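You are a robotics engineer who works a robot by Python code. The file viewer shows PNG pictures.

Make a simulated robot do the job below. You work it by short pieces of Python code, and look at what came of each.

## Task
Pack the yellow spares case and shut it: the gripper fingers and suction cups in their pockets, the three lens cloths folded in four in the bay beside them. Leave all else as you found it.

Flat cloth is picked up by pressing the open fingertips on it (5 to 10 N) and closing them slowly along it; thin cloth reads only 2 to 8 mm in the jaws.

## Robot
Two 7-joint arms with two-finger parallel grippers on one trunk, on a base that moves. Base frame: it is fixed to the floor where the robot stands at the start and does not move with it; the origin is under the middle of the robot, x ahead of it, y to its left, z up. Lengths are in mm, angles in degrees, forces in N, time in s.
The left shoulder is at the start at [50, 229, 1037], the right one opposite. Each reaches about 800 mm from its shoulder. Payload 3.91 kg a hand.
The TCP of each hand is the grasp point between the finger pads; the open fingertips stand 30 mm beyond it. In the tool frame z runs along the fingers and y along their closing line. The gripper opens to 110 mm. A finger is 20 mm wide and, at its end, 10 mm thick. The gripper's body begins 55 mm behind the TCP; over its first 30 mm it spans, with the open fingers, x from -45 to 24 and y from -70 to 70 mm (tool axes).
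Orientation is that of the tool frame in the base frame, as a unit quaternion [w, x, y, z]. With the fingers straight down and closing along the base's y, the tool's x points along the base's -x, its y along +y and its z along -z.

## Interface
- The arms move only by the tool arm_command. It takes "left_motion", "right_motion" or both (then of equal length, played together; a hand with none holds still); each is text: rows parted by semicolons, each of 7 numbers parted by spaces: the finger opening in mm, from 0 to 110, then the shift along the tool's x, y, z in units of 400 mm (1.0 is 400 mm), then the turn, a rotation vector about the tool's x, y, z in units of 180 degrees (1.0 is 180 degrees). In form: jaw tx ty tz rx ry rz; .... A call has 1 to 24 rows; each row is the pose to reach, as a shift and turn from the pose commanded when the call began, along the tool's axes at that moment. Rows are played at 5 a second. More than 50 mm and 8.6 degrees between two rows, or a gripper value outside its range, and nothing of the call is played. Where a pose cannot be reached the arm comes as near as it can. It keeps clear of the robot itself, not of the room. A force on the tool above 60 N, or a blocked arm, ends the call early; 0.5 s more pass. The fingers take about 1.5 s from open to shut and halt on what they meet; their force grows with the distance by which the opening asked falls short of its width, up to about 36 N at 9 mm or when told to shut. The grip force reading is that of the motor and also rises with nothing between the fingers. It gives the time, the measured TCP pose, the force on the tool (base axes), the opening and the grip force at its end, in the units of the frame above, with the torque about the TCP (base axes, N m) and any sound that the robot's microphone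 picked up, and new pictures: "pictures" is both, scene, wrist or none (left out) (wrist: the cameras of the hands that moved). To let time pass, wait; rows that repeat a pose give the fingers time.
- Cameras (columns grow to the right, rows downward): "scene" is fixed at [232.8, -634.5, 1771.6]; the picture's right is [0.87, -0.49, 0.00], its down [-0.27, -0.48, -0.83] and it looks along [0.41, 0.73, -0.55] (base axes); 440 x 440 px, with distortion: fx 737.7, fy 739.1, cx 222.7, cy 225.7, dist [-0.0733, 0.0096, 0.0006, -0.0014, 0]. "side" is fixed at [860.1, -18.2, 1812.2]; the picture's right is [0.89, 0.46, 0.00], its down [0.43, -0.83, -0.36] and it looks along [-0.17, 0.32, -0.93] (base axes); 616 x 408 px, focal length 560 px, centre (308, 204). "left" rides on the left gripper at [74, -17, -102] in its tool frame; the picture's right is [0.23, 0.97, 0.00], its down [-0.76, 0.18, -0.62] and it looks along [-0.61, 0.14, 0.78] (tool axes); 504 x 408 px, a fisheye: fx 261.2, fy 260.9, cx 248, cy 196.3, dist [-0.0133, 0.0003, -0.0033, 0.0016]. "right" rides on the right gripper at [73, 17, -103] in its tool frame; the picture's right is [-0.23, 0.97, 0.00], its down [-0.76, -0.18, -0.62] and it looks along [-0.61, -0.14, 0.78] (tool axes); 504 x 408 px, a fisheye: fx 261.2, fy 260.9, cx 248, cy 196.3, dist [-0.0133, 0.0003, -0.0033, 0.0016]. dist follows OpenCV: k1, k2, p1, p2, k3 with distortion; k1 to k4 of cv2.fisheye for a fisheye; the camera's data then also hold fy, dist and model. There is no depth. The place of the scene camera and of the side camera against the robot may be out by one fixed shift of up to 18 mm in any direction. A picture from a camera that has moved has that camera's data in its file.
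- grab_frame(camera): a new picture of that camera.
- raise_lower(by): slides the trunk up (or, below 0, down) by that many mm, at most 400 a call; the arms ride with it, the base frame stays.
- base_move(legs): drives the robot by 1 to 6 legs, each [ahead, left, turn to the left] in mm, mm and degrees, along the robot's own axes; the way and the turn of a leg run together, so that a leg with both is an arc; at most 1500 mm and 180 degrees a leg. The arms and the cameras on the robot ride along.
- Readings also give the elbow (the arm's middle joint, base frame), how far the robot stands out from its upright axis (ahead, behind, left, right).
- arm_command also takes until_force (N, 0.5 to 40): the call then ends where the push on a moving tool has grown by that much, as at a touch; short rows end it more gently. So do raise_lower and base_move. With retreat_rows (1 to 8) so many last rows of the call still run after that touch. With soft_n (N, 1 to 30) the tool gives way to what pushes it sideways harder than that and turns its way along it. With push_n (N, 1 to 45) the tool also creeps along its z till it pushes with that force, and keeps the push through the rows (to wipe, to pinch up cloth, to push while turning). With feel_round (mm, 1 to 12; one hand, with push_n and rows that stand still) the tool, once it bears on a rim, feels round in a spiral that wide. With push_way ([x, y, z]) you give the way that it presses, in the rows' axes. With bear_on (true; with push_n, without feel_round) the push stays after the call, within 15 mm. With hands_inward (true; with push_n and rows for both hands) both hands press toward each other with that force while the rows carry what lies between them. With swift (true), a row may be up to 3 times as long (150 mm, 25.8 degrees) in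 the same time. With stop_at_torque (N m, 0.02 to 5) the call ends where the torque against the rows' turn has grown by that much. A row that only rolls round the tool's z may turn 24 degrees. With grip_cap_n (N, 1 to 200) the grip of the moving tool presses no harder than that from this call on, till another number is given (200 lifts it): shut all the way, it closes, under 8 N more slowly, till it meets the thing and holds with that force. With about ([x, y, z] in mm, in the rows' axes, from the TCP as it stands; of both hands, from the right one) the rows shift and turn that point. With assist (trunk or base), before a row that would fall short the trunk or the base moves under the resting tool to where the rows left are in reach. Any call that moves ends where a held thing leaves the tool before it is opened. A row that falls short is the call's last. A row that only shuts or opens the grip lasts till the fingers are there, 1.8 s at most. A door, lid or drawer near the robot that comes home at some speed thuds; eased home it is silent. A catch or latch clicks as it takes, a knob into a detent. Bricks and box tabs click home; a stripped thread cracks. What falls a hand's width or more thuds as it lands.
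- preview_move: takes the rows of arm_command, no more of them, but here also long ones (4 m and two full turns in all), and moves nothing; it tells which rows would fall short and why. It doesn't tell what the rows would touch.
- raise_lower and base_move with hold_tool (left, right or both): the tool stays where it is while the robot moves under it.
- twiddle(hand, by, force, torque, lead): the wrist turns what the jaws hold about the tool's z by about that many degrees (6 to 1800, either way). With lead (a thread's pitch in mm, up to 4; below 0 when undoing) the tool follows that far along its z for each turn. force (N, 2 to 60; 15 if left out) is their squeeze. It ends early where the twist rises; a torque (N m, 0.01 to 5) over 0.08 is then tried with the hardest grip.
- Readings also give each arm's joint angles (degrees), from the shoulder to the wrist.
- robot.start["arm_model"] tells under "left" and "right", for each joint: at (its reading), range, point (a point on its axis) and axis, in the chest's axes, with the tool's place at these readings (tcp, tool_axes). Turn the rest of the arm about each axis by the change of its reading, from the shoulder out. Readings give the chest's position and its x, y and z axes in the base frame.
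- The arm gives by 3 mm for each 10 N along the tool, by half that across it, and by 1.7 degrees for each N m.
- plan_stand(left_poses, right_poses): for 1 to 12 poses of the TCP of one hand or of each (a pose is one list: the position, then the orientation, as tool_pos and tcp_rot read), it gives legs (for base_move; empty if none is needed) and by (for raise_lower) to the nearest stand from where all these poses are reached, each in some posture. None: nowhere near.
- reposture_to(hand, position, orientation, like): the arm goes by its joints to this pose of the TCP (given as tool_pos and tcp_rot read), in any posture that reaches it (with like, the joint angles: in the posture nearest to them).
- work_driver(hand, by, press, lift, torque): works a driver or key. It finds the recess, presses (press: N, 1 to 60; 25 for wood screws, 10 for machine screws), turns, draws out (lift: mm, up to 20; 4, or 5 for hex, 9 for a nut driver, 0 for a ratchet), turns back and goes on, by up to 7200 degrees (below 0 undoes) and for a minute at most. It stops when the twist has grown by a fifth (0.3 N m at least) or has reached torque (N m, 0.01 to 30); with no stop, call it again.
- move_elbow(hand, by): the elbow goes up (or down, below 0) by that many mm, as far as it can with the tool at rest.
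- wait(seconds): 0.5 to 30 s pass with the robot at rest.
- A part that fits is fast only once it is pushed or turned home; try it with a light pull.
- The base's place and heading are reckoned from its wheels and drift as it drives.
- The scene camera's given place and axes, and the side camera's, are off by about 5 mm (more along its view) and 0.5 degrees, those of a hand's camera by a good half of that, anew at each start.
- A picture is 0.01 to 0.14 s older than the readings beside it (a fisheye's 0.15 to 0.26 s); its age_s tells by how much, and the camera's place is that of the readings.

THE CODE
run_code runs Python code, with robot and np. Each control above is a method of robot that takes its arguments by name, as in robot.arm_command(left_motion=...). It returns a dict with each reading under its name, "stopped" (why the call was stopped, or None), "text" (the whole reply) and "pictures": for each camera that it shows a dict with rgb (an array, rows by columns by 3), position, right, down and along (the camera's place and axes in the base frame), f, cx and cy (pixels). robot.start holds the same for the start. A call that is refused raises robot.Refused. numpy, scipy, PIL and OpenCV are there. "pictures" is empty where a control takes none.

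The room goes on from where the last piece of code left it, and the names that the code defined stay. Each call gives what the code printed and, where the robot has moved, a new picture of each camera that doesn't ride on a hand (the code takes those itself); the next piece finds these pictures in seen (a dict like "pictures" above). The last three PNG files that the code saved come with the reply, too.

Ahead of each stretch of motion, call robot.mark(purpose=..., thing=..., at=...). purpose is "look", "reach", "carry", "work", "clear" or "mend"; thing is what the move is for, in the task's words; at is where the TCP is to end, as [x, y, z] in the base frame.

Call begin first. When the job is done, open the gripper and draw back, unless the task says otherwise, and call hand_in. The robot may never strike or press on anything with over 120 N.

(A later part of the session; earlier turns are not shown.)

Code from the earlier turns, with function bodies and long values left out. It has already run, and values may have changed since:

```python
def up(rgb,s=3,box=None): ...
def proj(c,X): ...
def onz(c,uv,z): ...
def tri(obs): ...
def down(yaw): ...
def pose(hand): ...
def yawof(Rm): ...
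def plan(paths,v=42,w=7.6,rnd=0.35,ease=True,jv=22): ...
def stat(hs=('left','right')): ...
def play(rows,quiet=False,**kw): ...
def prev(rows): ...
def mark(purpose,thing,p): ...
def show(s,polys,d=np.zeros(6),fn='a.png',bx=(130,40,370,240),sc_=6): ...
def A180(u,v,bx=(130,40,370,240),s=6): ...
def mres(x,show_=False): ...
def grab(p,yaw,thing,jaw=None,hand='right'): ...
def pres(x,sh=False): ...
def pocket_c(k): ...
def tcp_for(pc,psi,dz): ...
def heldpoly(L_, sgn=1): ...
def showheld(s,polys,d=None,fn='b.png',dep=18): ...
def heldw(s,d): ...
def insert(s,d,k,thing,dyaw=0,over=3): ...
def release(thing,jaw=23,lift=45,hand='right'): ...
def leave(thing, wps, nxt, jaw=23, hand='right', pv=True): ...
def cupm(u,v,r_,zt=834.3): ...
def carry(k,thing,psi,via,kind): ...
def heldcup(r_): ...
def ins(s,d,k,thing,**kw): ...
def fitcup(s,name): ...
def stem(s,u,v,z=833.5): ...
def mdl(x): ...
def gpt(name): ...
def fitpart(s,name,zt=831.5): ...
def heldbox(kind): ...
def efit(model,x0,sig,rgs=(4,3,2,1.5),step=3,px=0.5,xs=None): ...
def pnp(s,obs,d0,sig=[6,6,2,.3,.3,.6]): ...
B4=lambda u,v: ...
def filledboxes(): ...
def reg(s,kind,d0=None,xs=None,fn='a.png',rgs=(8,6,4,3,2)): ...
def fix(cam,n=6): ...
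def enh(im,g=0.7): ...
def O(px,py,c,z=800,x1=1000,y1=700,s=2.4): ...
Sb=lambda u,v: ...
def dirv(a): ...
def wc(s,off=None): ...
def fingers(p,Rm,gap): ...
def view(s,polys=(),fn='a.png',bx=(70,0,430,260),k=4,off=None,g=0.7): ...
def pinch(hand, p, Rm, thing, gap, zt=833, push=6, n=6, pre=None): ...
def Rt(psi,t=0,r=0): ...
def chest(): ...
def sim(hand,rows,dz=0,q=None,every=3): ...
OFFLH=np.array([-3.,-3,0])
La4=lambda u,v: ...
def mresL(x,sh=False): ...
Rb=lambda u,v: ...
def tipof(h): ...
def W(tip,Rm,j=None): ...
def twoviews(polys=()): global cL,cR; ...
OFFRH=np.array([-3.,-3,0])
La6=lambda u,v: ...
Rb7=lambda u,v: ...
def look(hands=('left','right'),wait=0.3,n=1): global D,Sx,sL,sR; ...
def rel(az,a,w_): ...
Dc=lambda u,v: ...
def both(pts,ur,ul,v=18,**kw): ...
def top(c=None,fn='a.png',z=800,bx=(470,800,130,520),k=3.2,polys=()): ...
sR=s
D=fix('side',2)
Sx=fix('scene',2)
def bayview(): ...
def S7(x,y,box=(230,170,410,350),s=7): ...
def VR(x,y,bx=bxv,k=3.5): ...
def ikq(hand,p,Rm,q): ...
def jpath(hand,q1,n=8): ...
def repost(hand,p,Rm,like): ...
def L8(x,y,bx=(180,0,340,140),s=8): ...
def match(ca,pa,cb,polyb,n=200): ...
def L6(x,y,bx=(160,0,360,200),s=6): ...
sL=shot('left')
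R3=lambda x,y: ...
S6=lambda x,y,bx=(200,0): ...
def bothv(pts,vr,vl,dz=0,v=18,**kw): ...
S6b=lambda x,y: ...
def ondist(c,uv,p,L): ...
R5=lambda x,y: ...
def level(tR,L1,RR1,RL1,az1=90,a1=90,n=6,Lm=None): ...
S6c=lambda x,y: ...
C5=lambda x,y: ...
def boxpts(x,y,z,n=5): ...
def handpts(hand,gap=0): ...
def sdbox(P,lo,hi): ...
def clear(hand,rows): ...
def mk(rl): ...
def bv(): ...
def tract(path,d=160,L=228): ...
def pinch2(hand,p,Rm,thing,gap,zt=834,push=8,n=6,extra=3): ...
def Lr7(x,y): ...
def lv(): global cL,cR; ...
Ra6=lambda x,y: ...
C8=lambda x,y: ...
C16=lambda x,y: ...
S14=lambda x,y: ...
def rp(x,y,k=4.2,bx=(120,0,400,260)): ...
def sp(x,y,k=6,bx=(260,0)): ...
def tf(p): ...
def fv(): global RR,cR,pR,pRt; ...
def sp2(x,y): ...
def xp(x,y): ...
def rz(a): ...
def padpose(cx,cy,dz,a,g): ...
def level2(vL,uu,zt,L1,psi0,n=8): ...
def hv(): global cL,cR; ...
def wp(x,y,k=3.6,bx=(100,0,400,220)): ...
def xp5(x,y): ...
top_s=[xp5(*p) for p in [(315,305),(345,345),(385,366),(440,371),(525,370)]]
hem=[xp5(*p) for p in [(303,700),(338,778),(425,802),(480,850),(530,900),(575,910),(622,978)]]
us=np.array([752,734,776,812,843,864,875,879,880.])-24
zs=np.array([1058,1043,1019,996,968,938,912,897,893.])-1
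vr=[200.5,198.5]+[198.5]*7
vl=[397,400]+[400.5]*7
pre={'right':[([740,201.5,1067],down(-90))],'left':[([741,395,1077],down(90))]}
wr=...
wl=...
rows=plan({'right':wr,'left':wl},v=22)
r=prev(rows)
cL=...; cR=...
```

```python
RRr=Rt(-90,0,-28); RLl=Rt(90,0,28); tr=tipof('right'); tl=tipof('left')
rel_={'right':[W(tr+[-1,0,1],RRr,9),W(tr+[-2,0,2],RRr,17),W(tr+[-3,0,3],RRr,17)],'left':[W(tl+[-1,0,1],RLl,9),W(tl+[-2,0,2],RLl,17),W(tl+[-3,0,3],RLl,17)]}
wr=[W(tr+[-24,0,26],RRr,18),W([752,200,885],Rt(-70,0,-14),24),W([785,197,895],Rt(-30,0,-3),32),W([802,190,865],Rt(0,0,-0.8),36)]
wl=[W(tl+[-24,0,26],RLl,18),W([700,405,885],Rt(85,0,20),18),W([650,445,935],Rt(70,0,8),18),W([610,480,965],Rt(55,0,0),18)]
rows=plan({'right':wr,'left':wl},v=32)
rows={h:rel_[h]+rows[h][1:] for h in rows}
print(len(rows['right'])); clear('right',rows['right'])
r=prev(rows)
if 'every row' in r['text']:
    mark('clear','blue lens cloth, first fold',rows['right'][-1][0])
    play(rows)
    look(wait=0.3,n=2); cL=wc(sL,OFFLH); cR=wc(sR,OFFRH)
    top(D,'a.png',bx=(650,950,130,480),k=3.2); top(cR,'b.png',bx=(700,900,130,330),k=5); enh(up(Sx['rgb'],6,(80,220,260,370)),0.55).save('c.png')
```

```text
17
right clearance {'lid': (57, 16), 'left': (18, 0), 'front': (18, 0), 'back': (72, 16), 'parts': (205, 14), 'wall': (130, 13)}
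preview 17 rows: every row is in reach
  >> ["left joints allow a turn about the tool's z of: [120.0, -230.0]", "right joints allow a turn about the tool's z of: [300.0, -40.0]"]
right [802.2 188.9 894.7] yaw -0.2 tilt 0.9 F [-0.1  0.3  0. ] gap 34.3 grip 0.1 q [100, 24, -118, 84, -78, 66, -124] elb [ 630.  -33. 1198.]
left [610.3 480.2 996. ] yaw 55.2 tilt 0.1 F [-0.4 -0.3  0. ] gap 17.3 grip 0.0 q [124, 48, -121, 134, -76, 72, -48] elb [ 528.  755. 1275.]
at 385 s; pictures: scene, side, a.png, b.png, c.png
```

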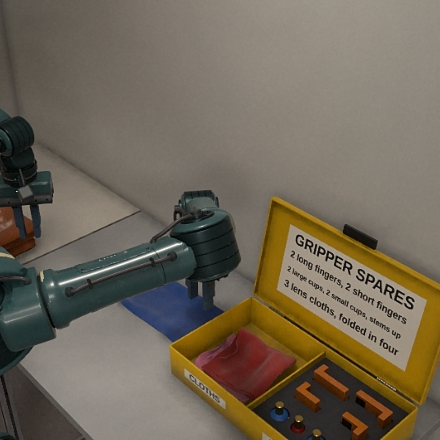

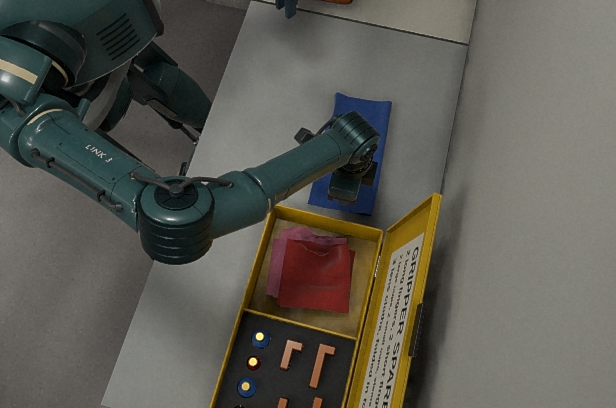

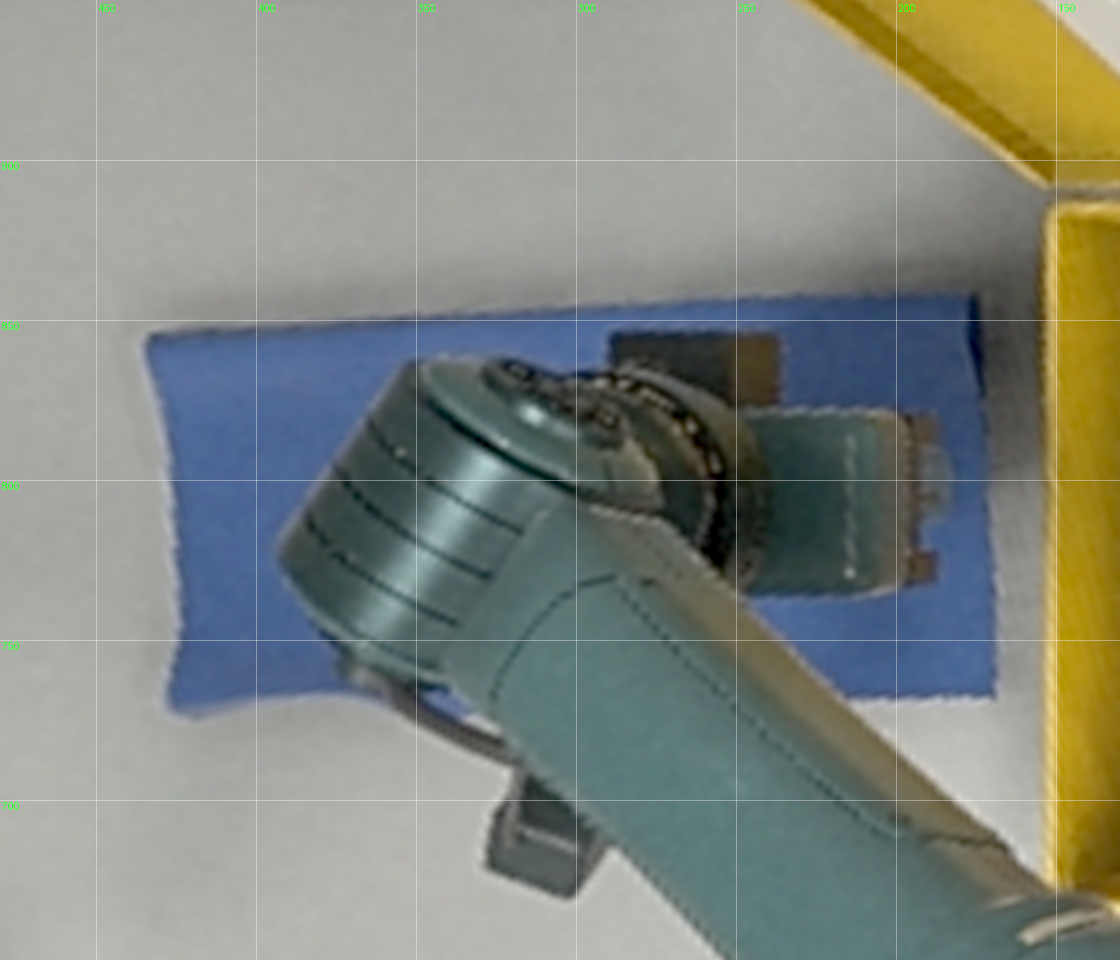

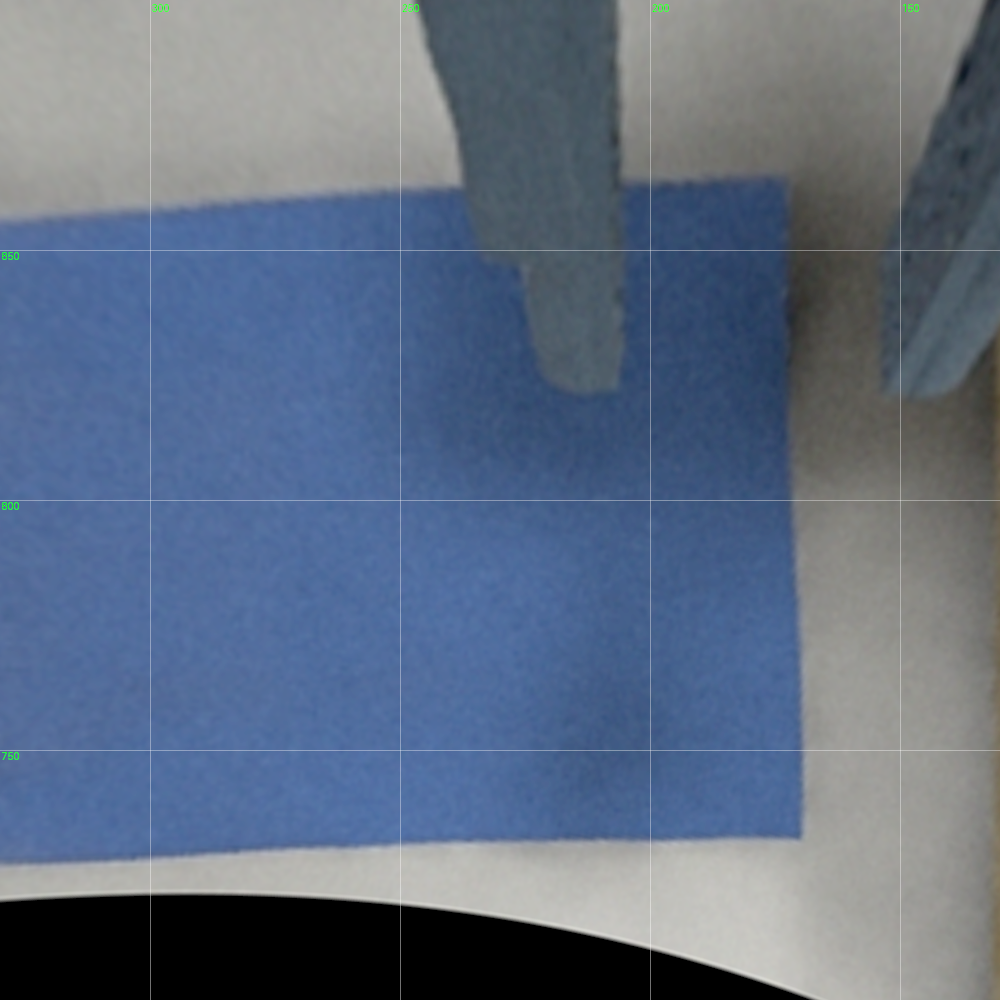

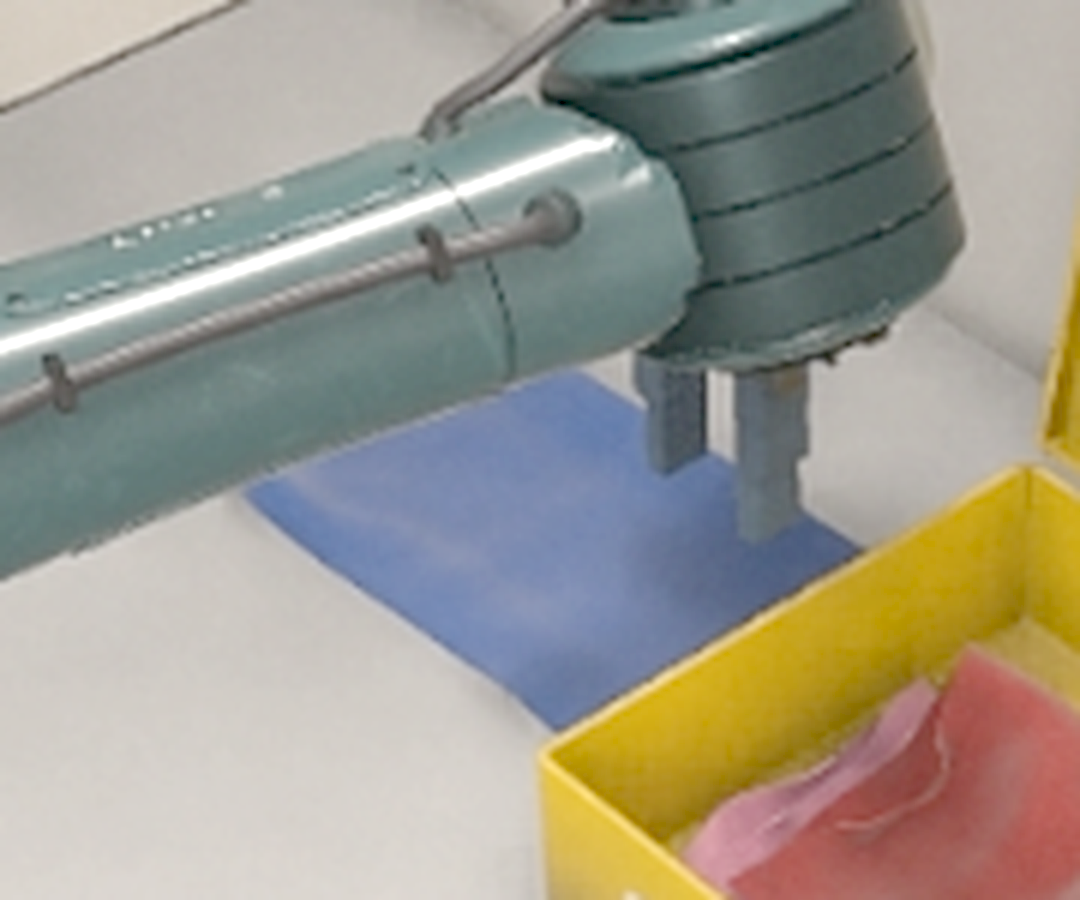

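```python
s=pinch2('right',[800,185.5],Rt(2,0,-0.8),'blue lens cloth, end of the strip',36)
look(wait=0.1); cR=wc(sR,OFFRH)
view(sR,fn='b.png',off=OFFRH,bx=(130,0,370,200),k=4.5,g=0.55); enh(up(Sx['rgb'],6,(100,240,260,370)),0.55).save('c.png'); top(D,'a.png',bx=(650,950,130,480),k=3.2)
```

```text
>> ["right joints allow a turn about the tool's z of: [300.0, -40.0]"]
  >> ["right joints allow a turn about the tool's z of: [300.0, -40.0]"]
right [800.3 186.3 830. ] yaw 2.2 tilt 0.8 F [0.2 0.8 7.7] gap 8.2 grip 6.1 q [92, 23, -120, 81, -82, 61, -126] elb [ 634.  -25. 1160.]
at 395 s; pictures: scene, side, b.png, c.png, a.png
```

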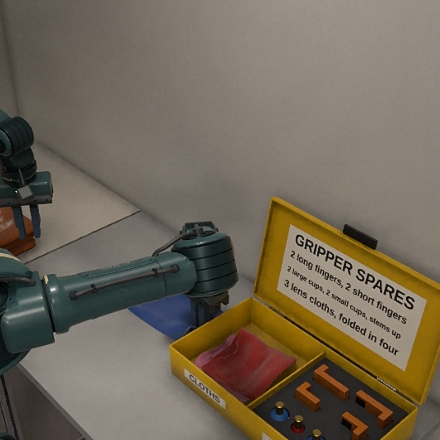

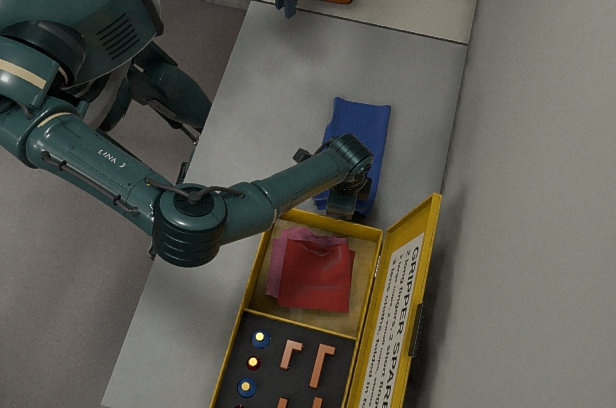

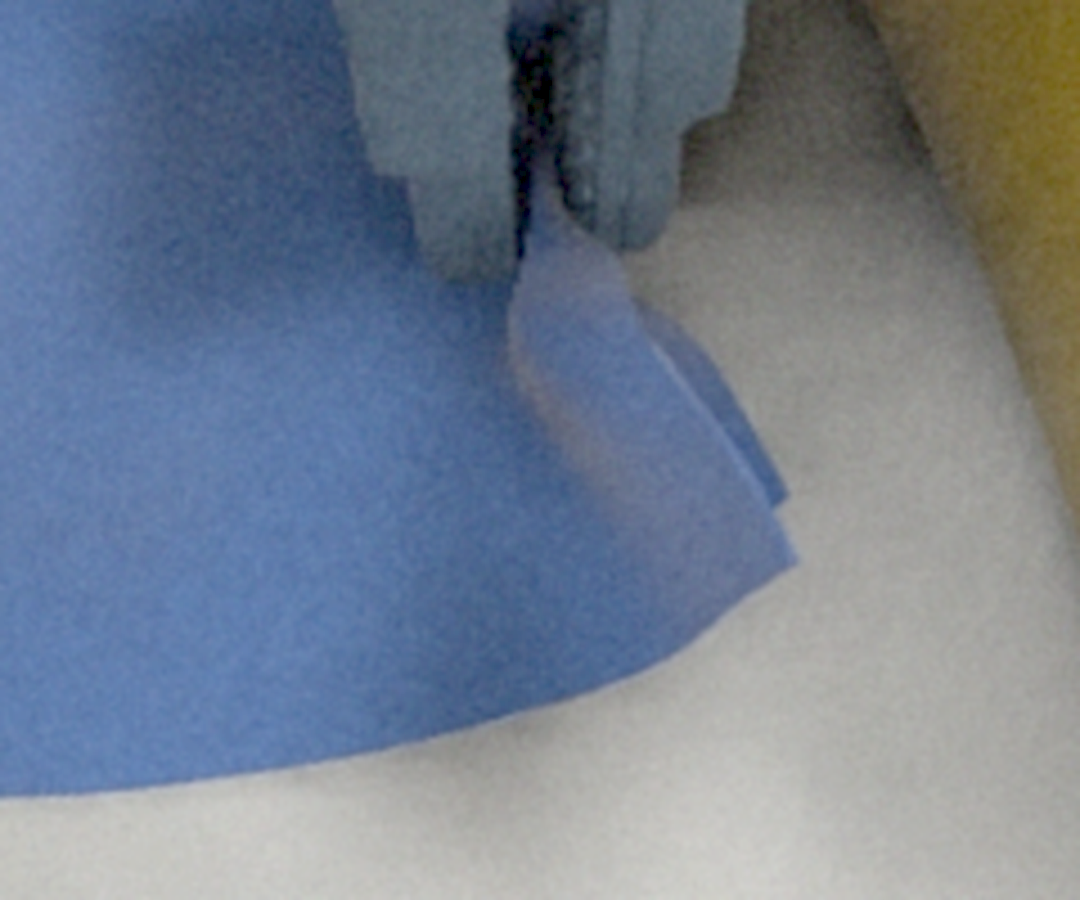

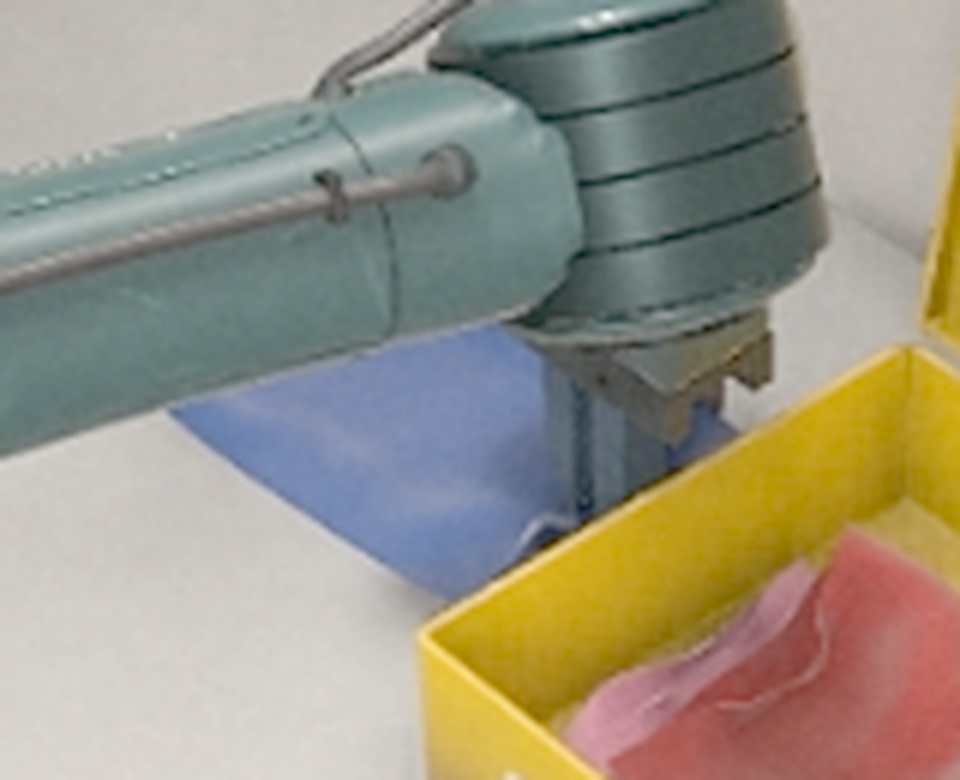

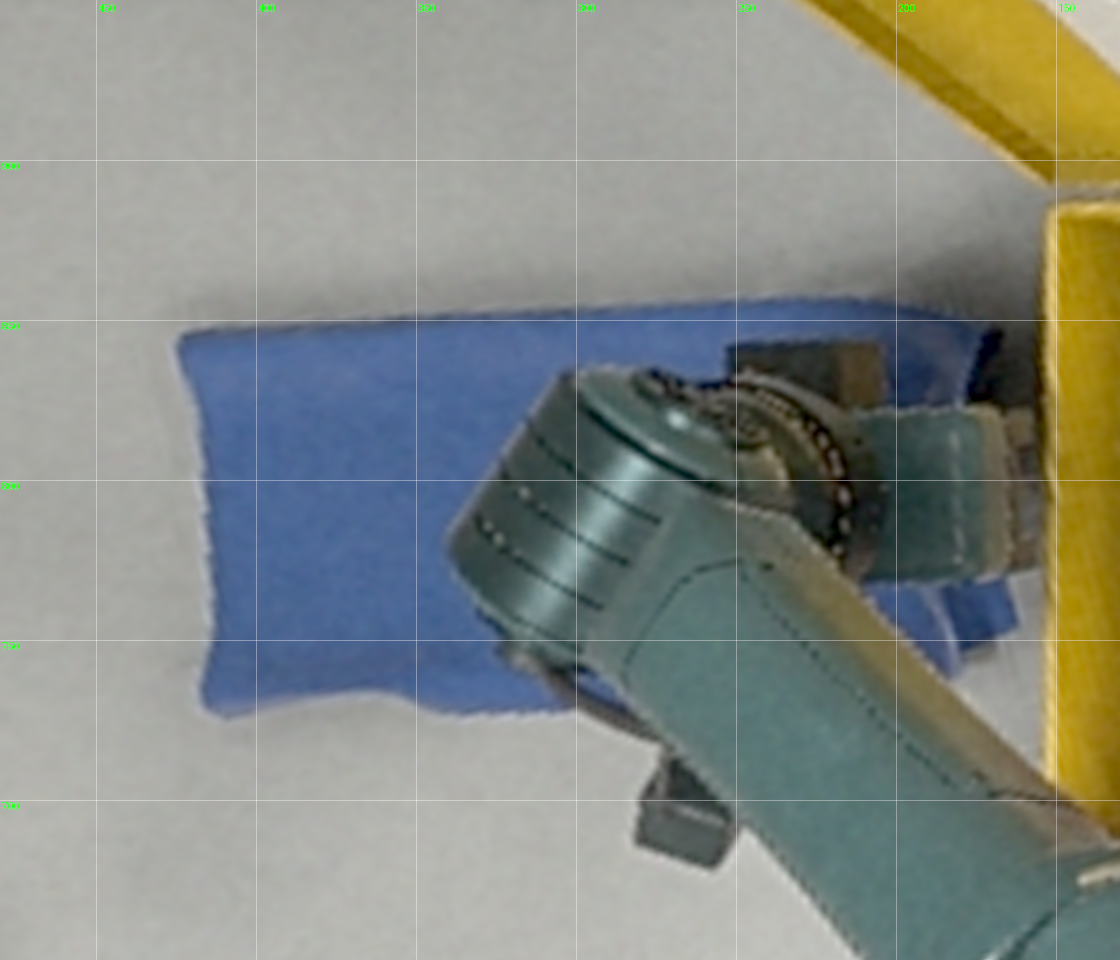

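```python
t0=tipof('right')
rows={'right':mk([(t0+[0,0,3],Rt(2,0,-0.8)),(t0+[0,0,6],Rt(2,0,-0.8)),(t0+[0,1,18],Rt(2,0,0)),([799,188,843],Rt(1,0,0)),([797,185,866],down(0)),([796,180,878],down(0))])}
mark('carry','blue lens cloth, into the bay',rows['right'][-1][0])
play(rows)
look(wait=0.3); cR=wc(sR,OFFRH)
view(sR,fn='b.png',off=OFFRH,bx=(100,0,400,220),k=3.8,g=0.55); enh(up(Sx['rgb'],6,(110,250,270,380)),0.55).save('c.png'); top(D,'a.png',bx=(650,950,100,450),k=3.2)
```

```text
>> ["right joints allow a turn about the tool's z of: [300.0, -50.0]"]
right [794.8 178.8 903.9] yaw -0.2 tilt 0.3 F [-0.   0.4 -0.4] gap 2.4 grip 30.3 q [100, 26, -117, 87, -79, 69, -123] elb [ 624.  -43. 1200.]
at 397 s; pictures: scene, side, b.png, c.png, a.png
```

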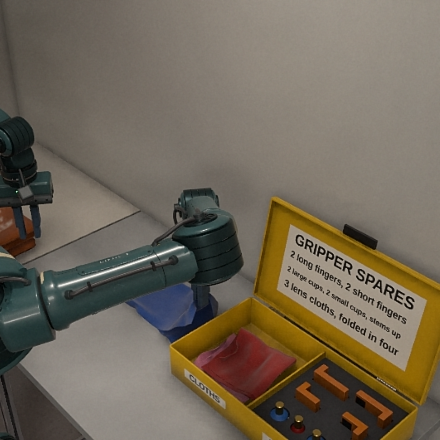

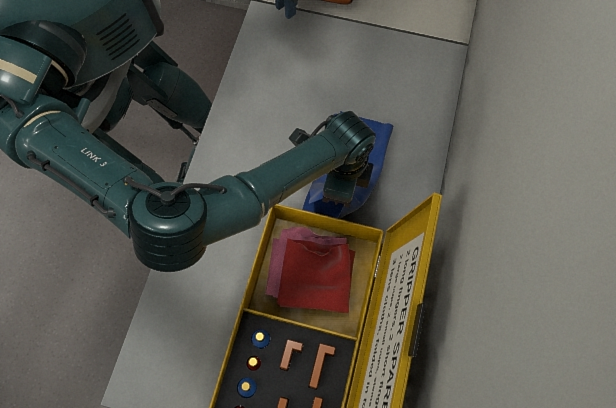

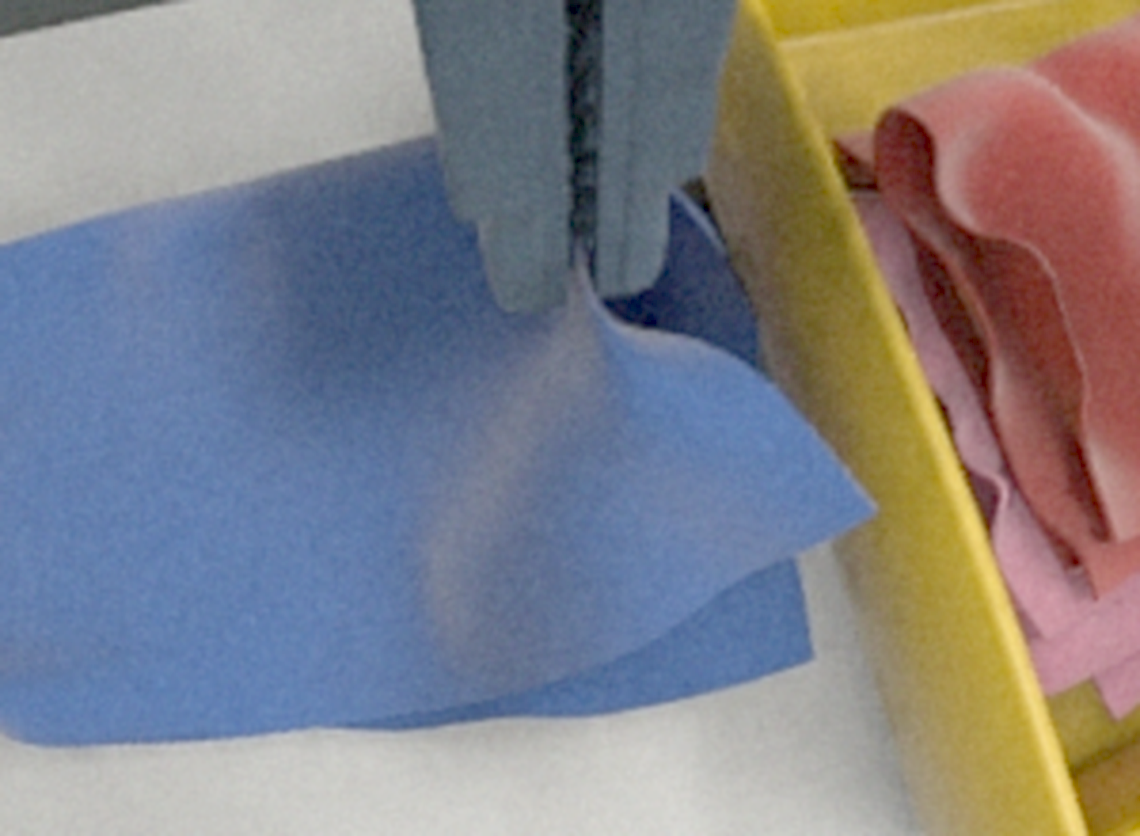

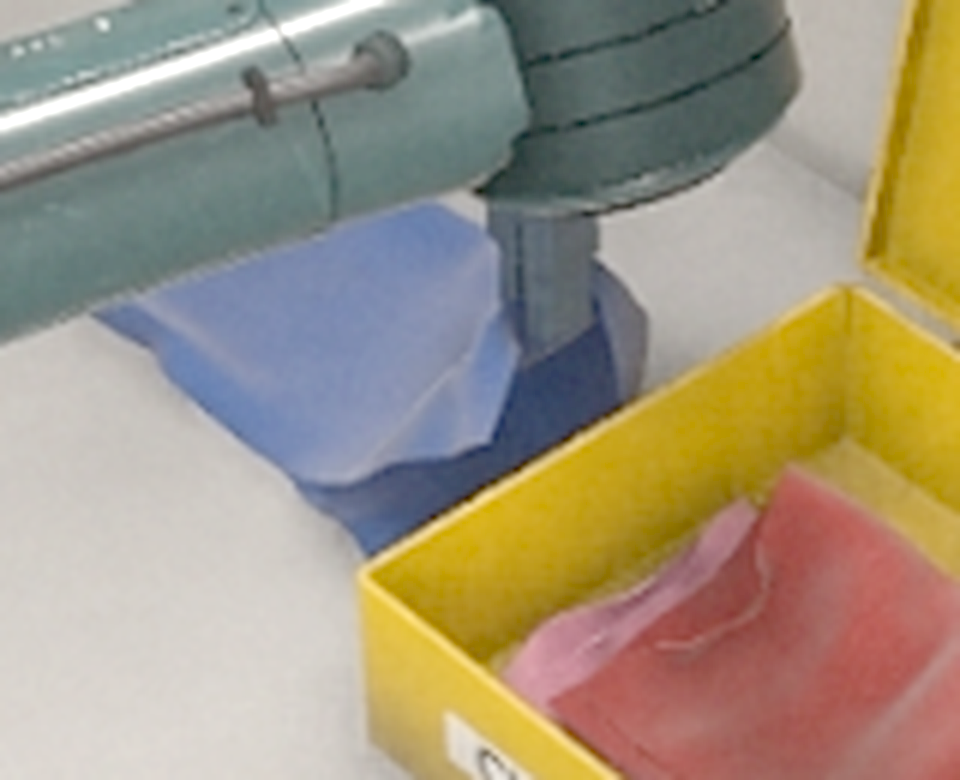

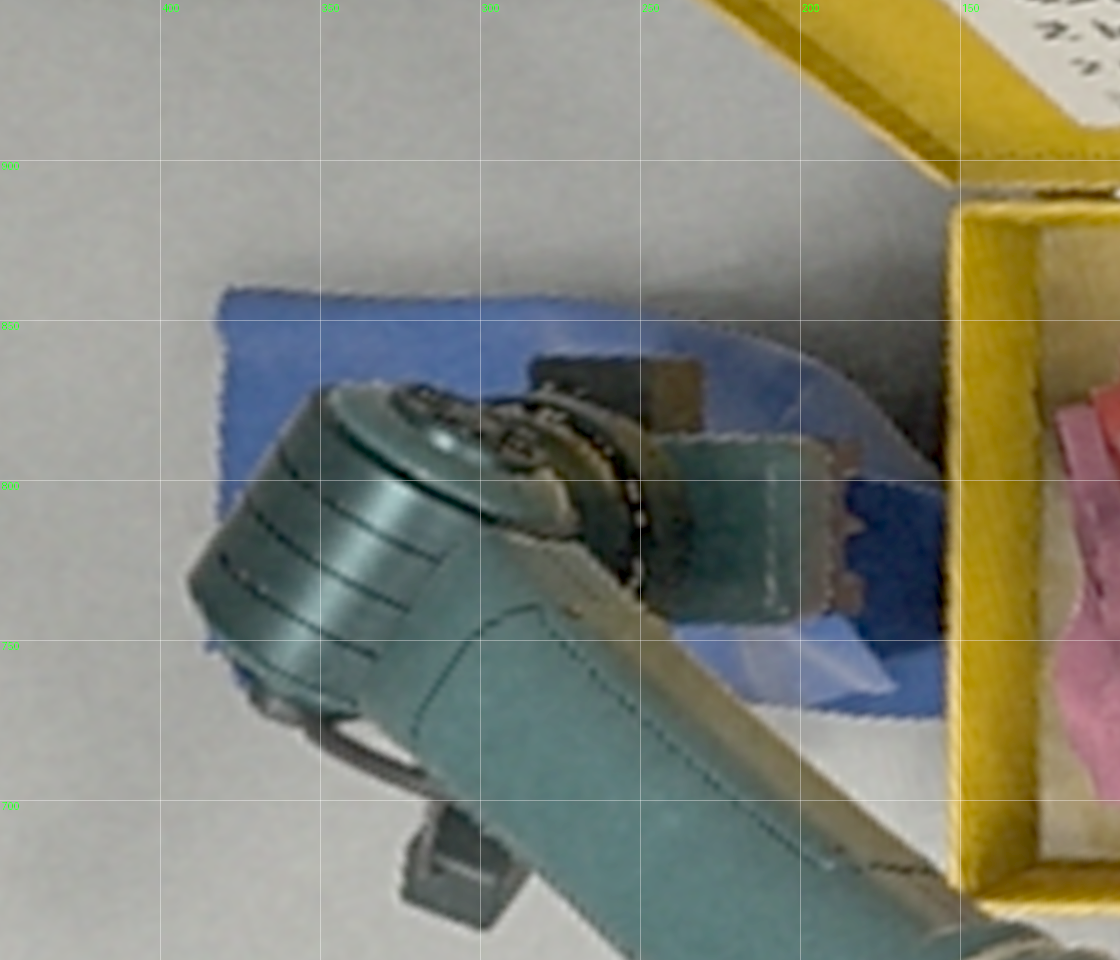

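```python
def wp3(x,y,k=3.8,bx=(100,0,400,220)): return (bx[2]-x/k-0.5,bx[3]-y/k-0.5)
for p in [(812,658),(797,560),(600,712),(350,727),(20,742)]: print(p,onz(cR,wp3(*p),800).round())
cL=wc(sL,OFFLH)
top(cL,'a.png',bx=(650,950,100,450),k=3.2)
top(cR,'b.png',bx=(680,900,100,400),k=3.8)
view(sL,fn='c.png',off=OFFLH,bx=(0,0,504,408),k=2.2,g=0.55)
stat()
```

```text
(812, 658) [727. 142. 800.]
(797, 560) [748. 139. 800.]
(600, 712) [728. 185. 800.]
(350, 727) [733. 234. 800.]
(20, 742) [734. 308. 800.]
left [610.1 480.2 995.7] yaw 55.2 tilt 0.1 F [-0.3 -0.2  0. ] gap 17.3 grip 0.1 q [124, 48, -121, 134, -76, 72, -48] elb [ 528.  755. 1275.]
right [794.8 178.8 903.9] yaw -0.2 tilt 0.3 F [-0.   0.4 -0.4] gap 2.4 grip 30.3 q [100, 26, -117, 87, -79, 69, -123] elb [ 624.  -43. 1200.]
at 397 s; pictures: a.png, b.png, c.png
```

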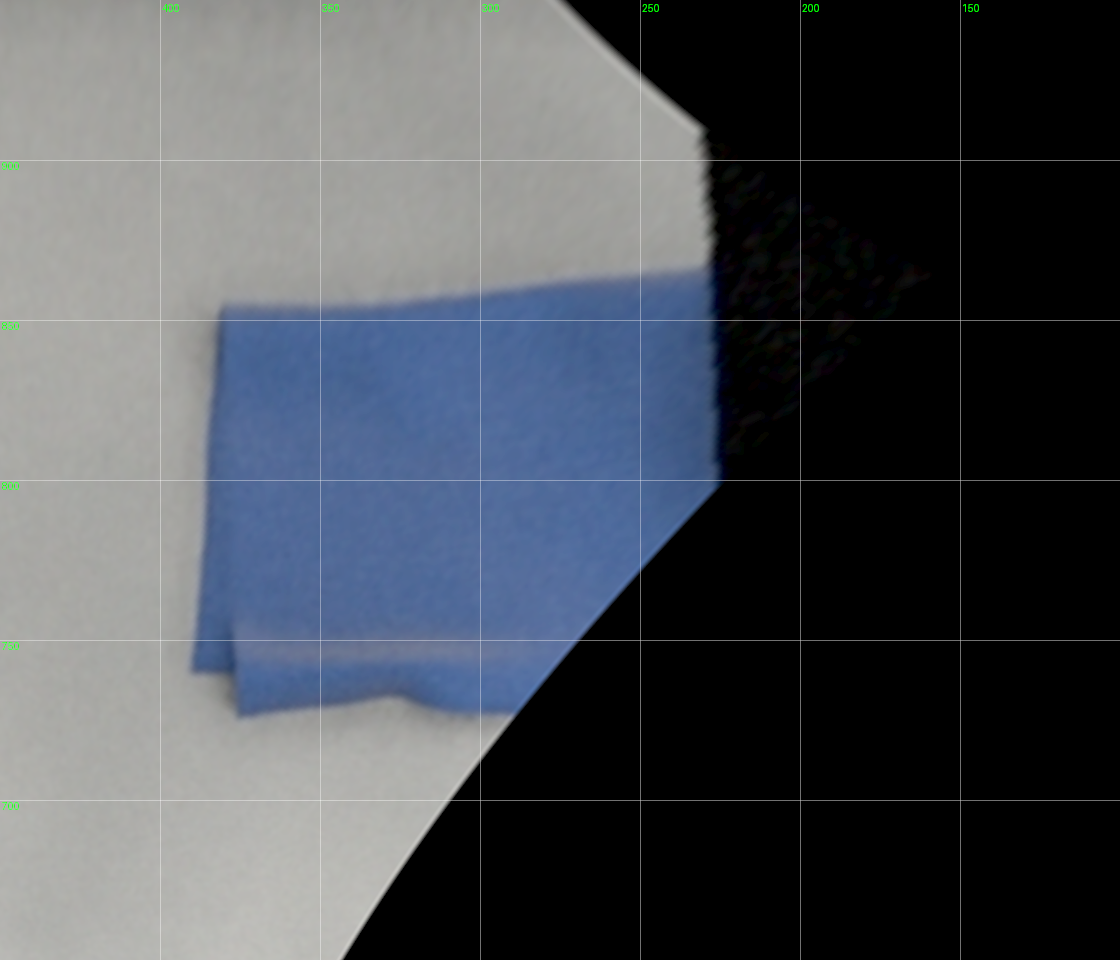

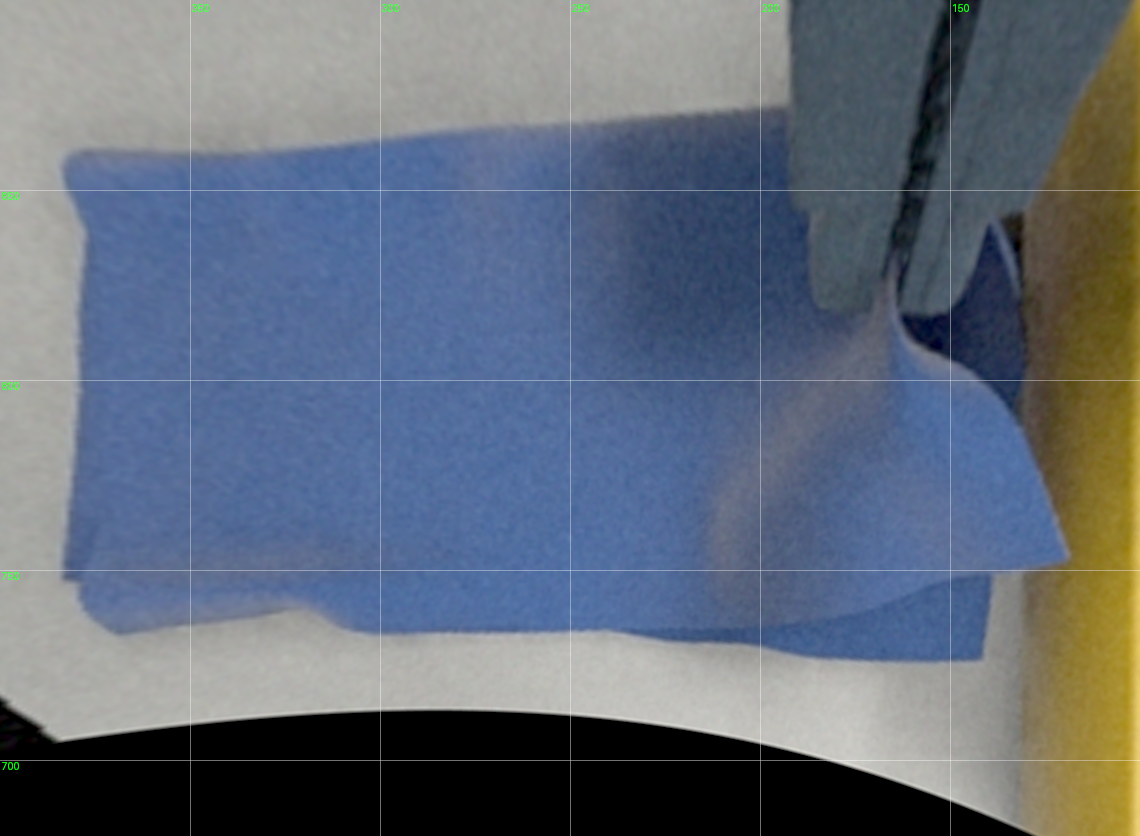

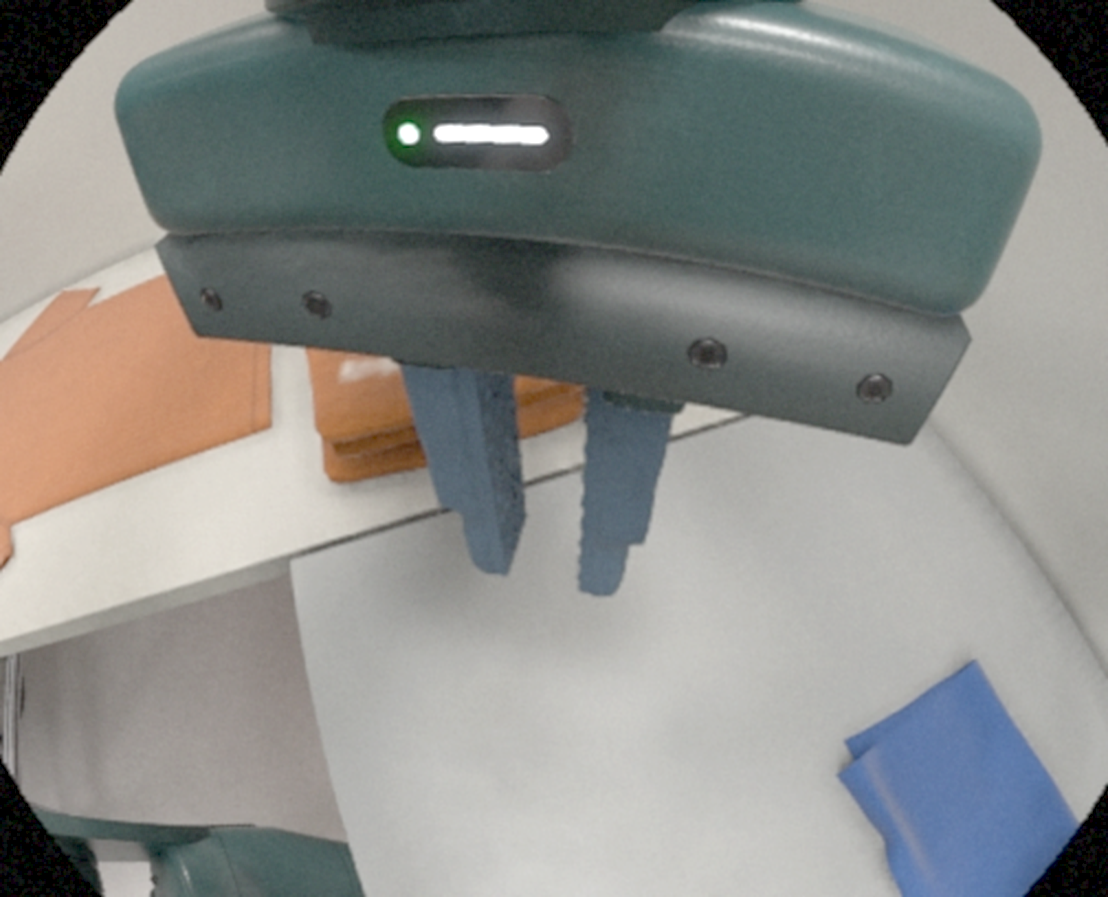

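```python
wl=[W([700,420,915],Rt(72,0,0),32),W([785,368,850],down(88),44),W([797,362,812],down(88),44)]
rows=plan({'left':wl},v=42)
r=prev(rows); assert 'every row' in r['text']
mark('mend','blue lens cloth, slide the strip clear of the case',rows['left'][-1][0])
play(rows)
p,Rm=pose('left')
r=play({'left':[(p-[0,0,d],Rm,44) for d in(4,7,9.5,11.5,13.5)]},until_force=3)
print(tipof('left'))
look(wait=0.1); cL=wc(sL,OFFLH); cR=wc(sR,OFFRH)
view(sL,fn='c.png',off=OFFLH,bx=(100,0,400,220),k=3.6,g=0.55); top(cR,'b.png',bx=(680,900,100,400),k=3.8)
```

```text
preview 8 rows: every row is in reach
  >> ["left joints allow a turn about the tool's z of: [140.0, -210.0]"]
left [797.1 360.9 842.1] yaw 87.8 tilt 0.3 F [-0.4 -0.3  0. ] gap 42.5 grip 0.1 q [94, 11, -122, 76, -77, 62, -32] elb [ 648.  580. 1172.]
  >> ["left joints allow a turn about the tool's z of: [140.0, -210.0]", "stopped in row 5 (left hand): the force on the tool changed by as much as was asked; the commanded pose now lies on the row's line, as far along as the tool got"]
STOPPED stopped in row 5 (left hand): the force on the tool changed by as much as was asked; the commanded pose now lies on the row's line, as far along as the tool got
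left [797.6 361.5 832.5] yaw 87.7 tilt 0.2 F [-0.1 -0.2  1.2] gap 42.5 grip 0.2 q [93, 11, -122, 75, -78, 61, -32] elb [ 649.  579. 1166.]
[797.63672224 361.53677232 802.50012004]
at 400 s; pictures: scene, side, c.png, b.png
```

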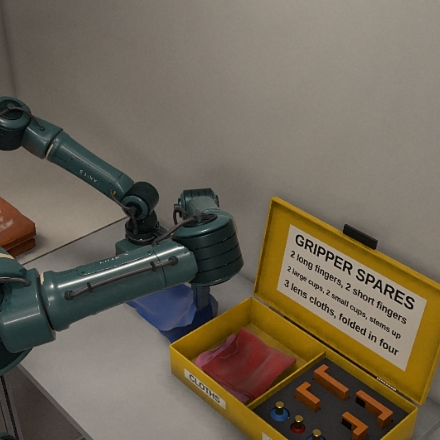

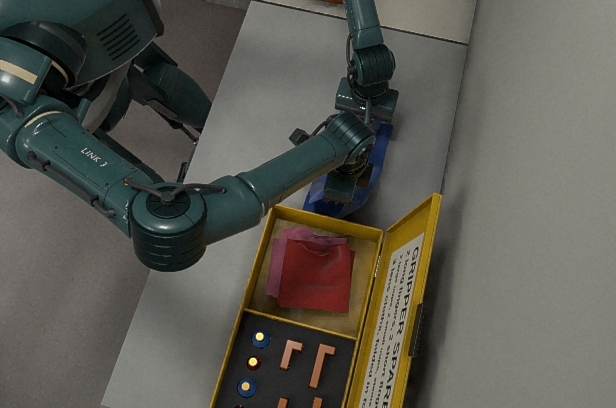

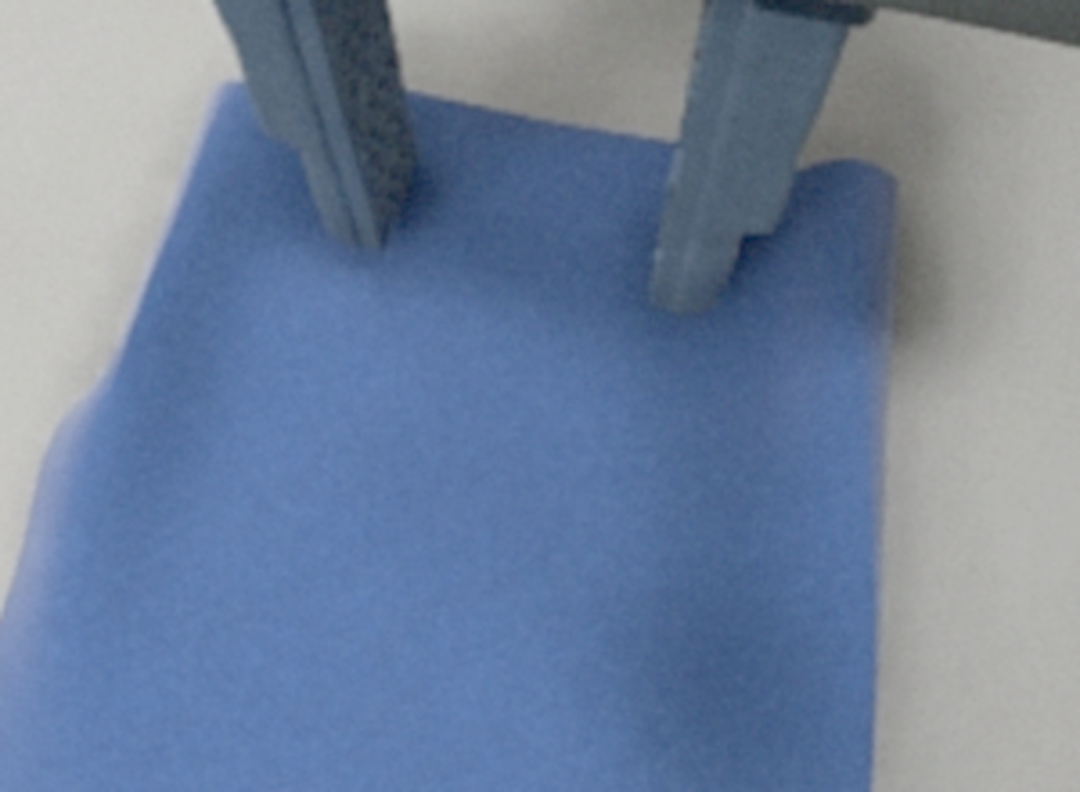

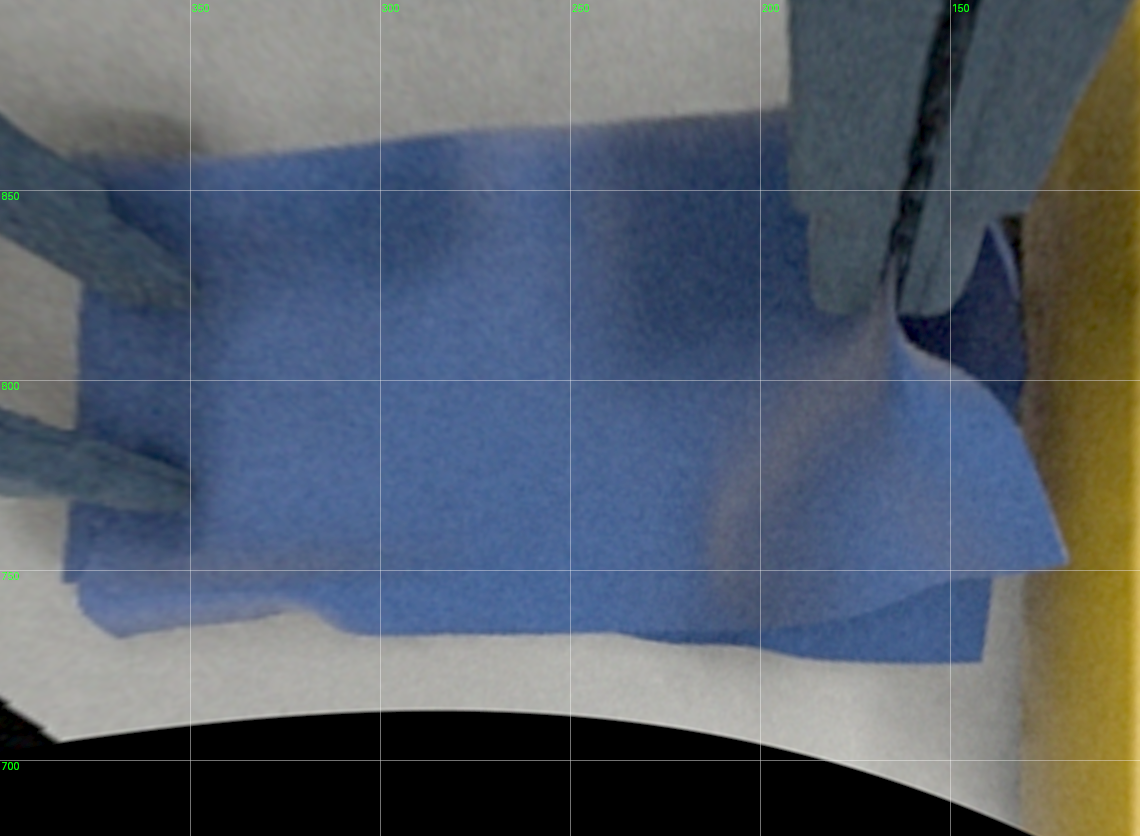

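```python
tl=tipof('left'); RLl=pose('left')[1]
dl=[0,4,12,22,32,41,46,48]
L_=[W([tl[0],tl[1]+d,801.2],RLl,44) for d in dl]
R_=mk([([795,v,z],Rt(0,0,-0.8)) for v,z in [(179,872),(181,867),(185,858),(190,848),(195,836),(199,824),(201.5,814),(202.5,809)]])
mark('mend','blue lens cloth, slide the strip clear of the case',R_[-1][0])
play({'left':L_,'right':R_})
look(wait=0.2); cL=wc(sL,OFFLH); cR=wc(sR,OFFRH)
view(sR,fn='c.png',off=OFFRH,bx=(100,0,400,220),k=3.6,g=0.55); top(cR,'b.png',bx=(700,900,130,330),k=5); top(D,'a.png',bx=(650,950,130,480),k=3.2)
```

```text
>> ["left joints allow a turn about the tool's z of: [130.0, -210.0]", "right joints allow a turn about the tool's z of: [300.0, -50.0]"]
left [797.2 409.3 832.2] yaw 87.7 tilt 0.1 F [-0.2 -1.7  2.1] gap 42.5 grip 0.0 q [94, 18, -123, 80, -79, 60, -35] elb [ 640.  618. 1171.]
right [795.1 202.3 839.4] yaw -0.2 tilt 0.9 F [-0.   0.8  0.2] gap 2.4 grip 30.9 q [92, 22, -118, 82, -83, 63, -122] elb [ 637.  -20. 1161.]
at 402 s; pictures: scene, side, c.png, b.png, a.png
```

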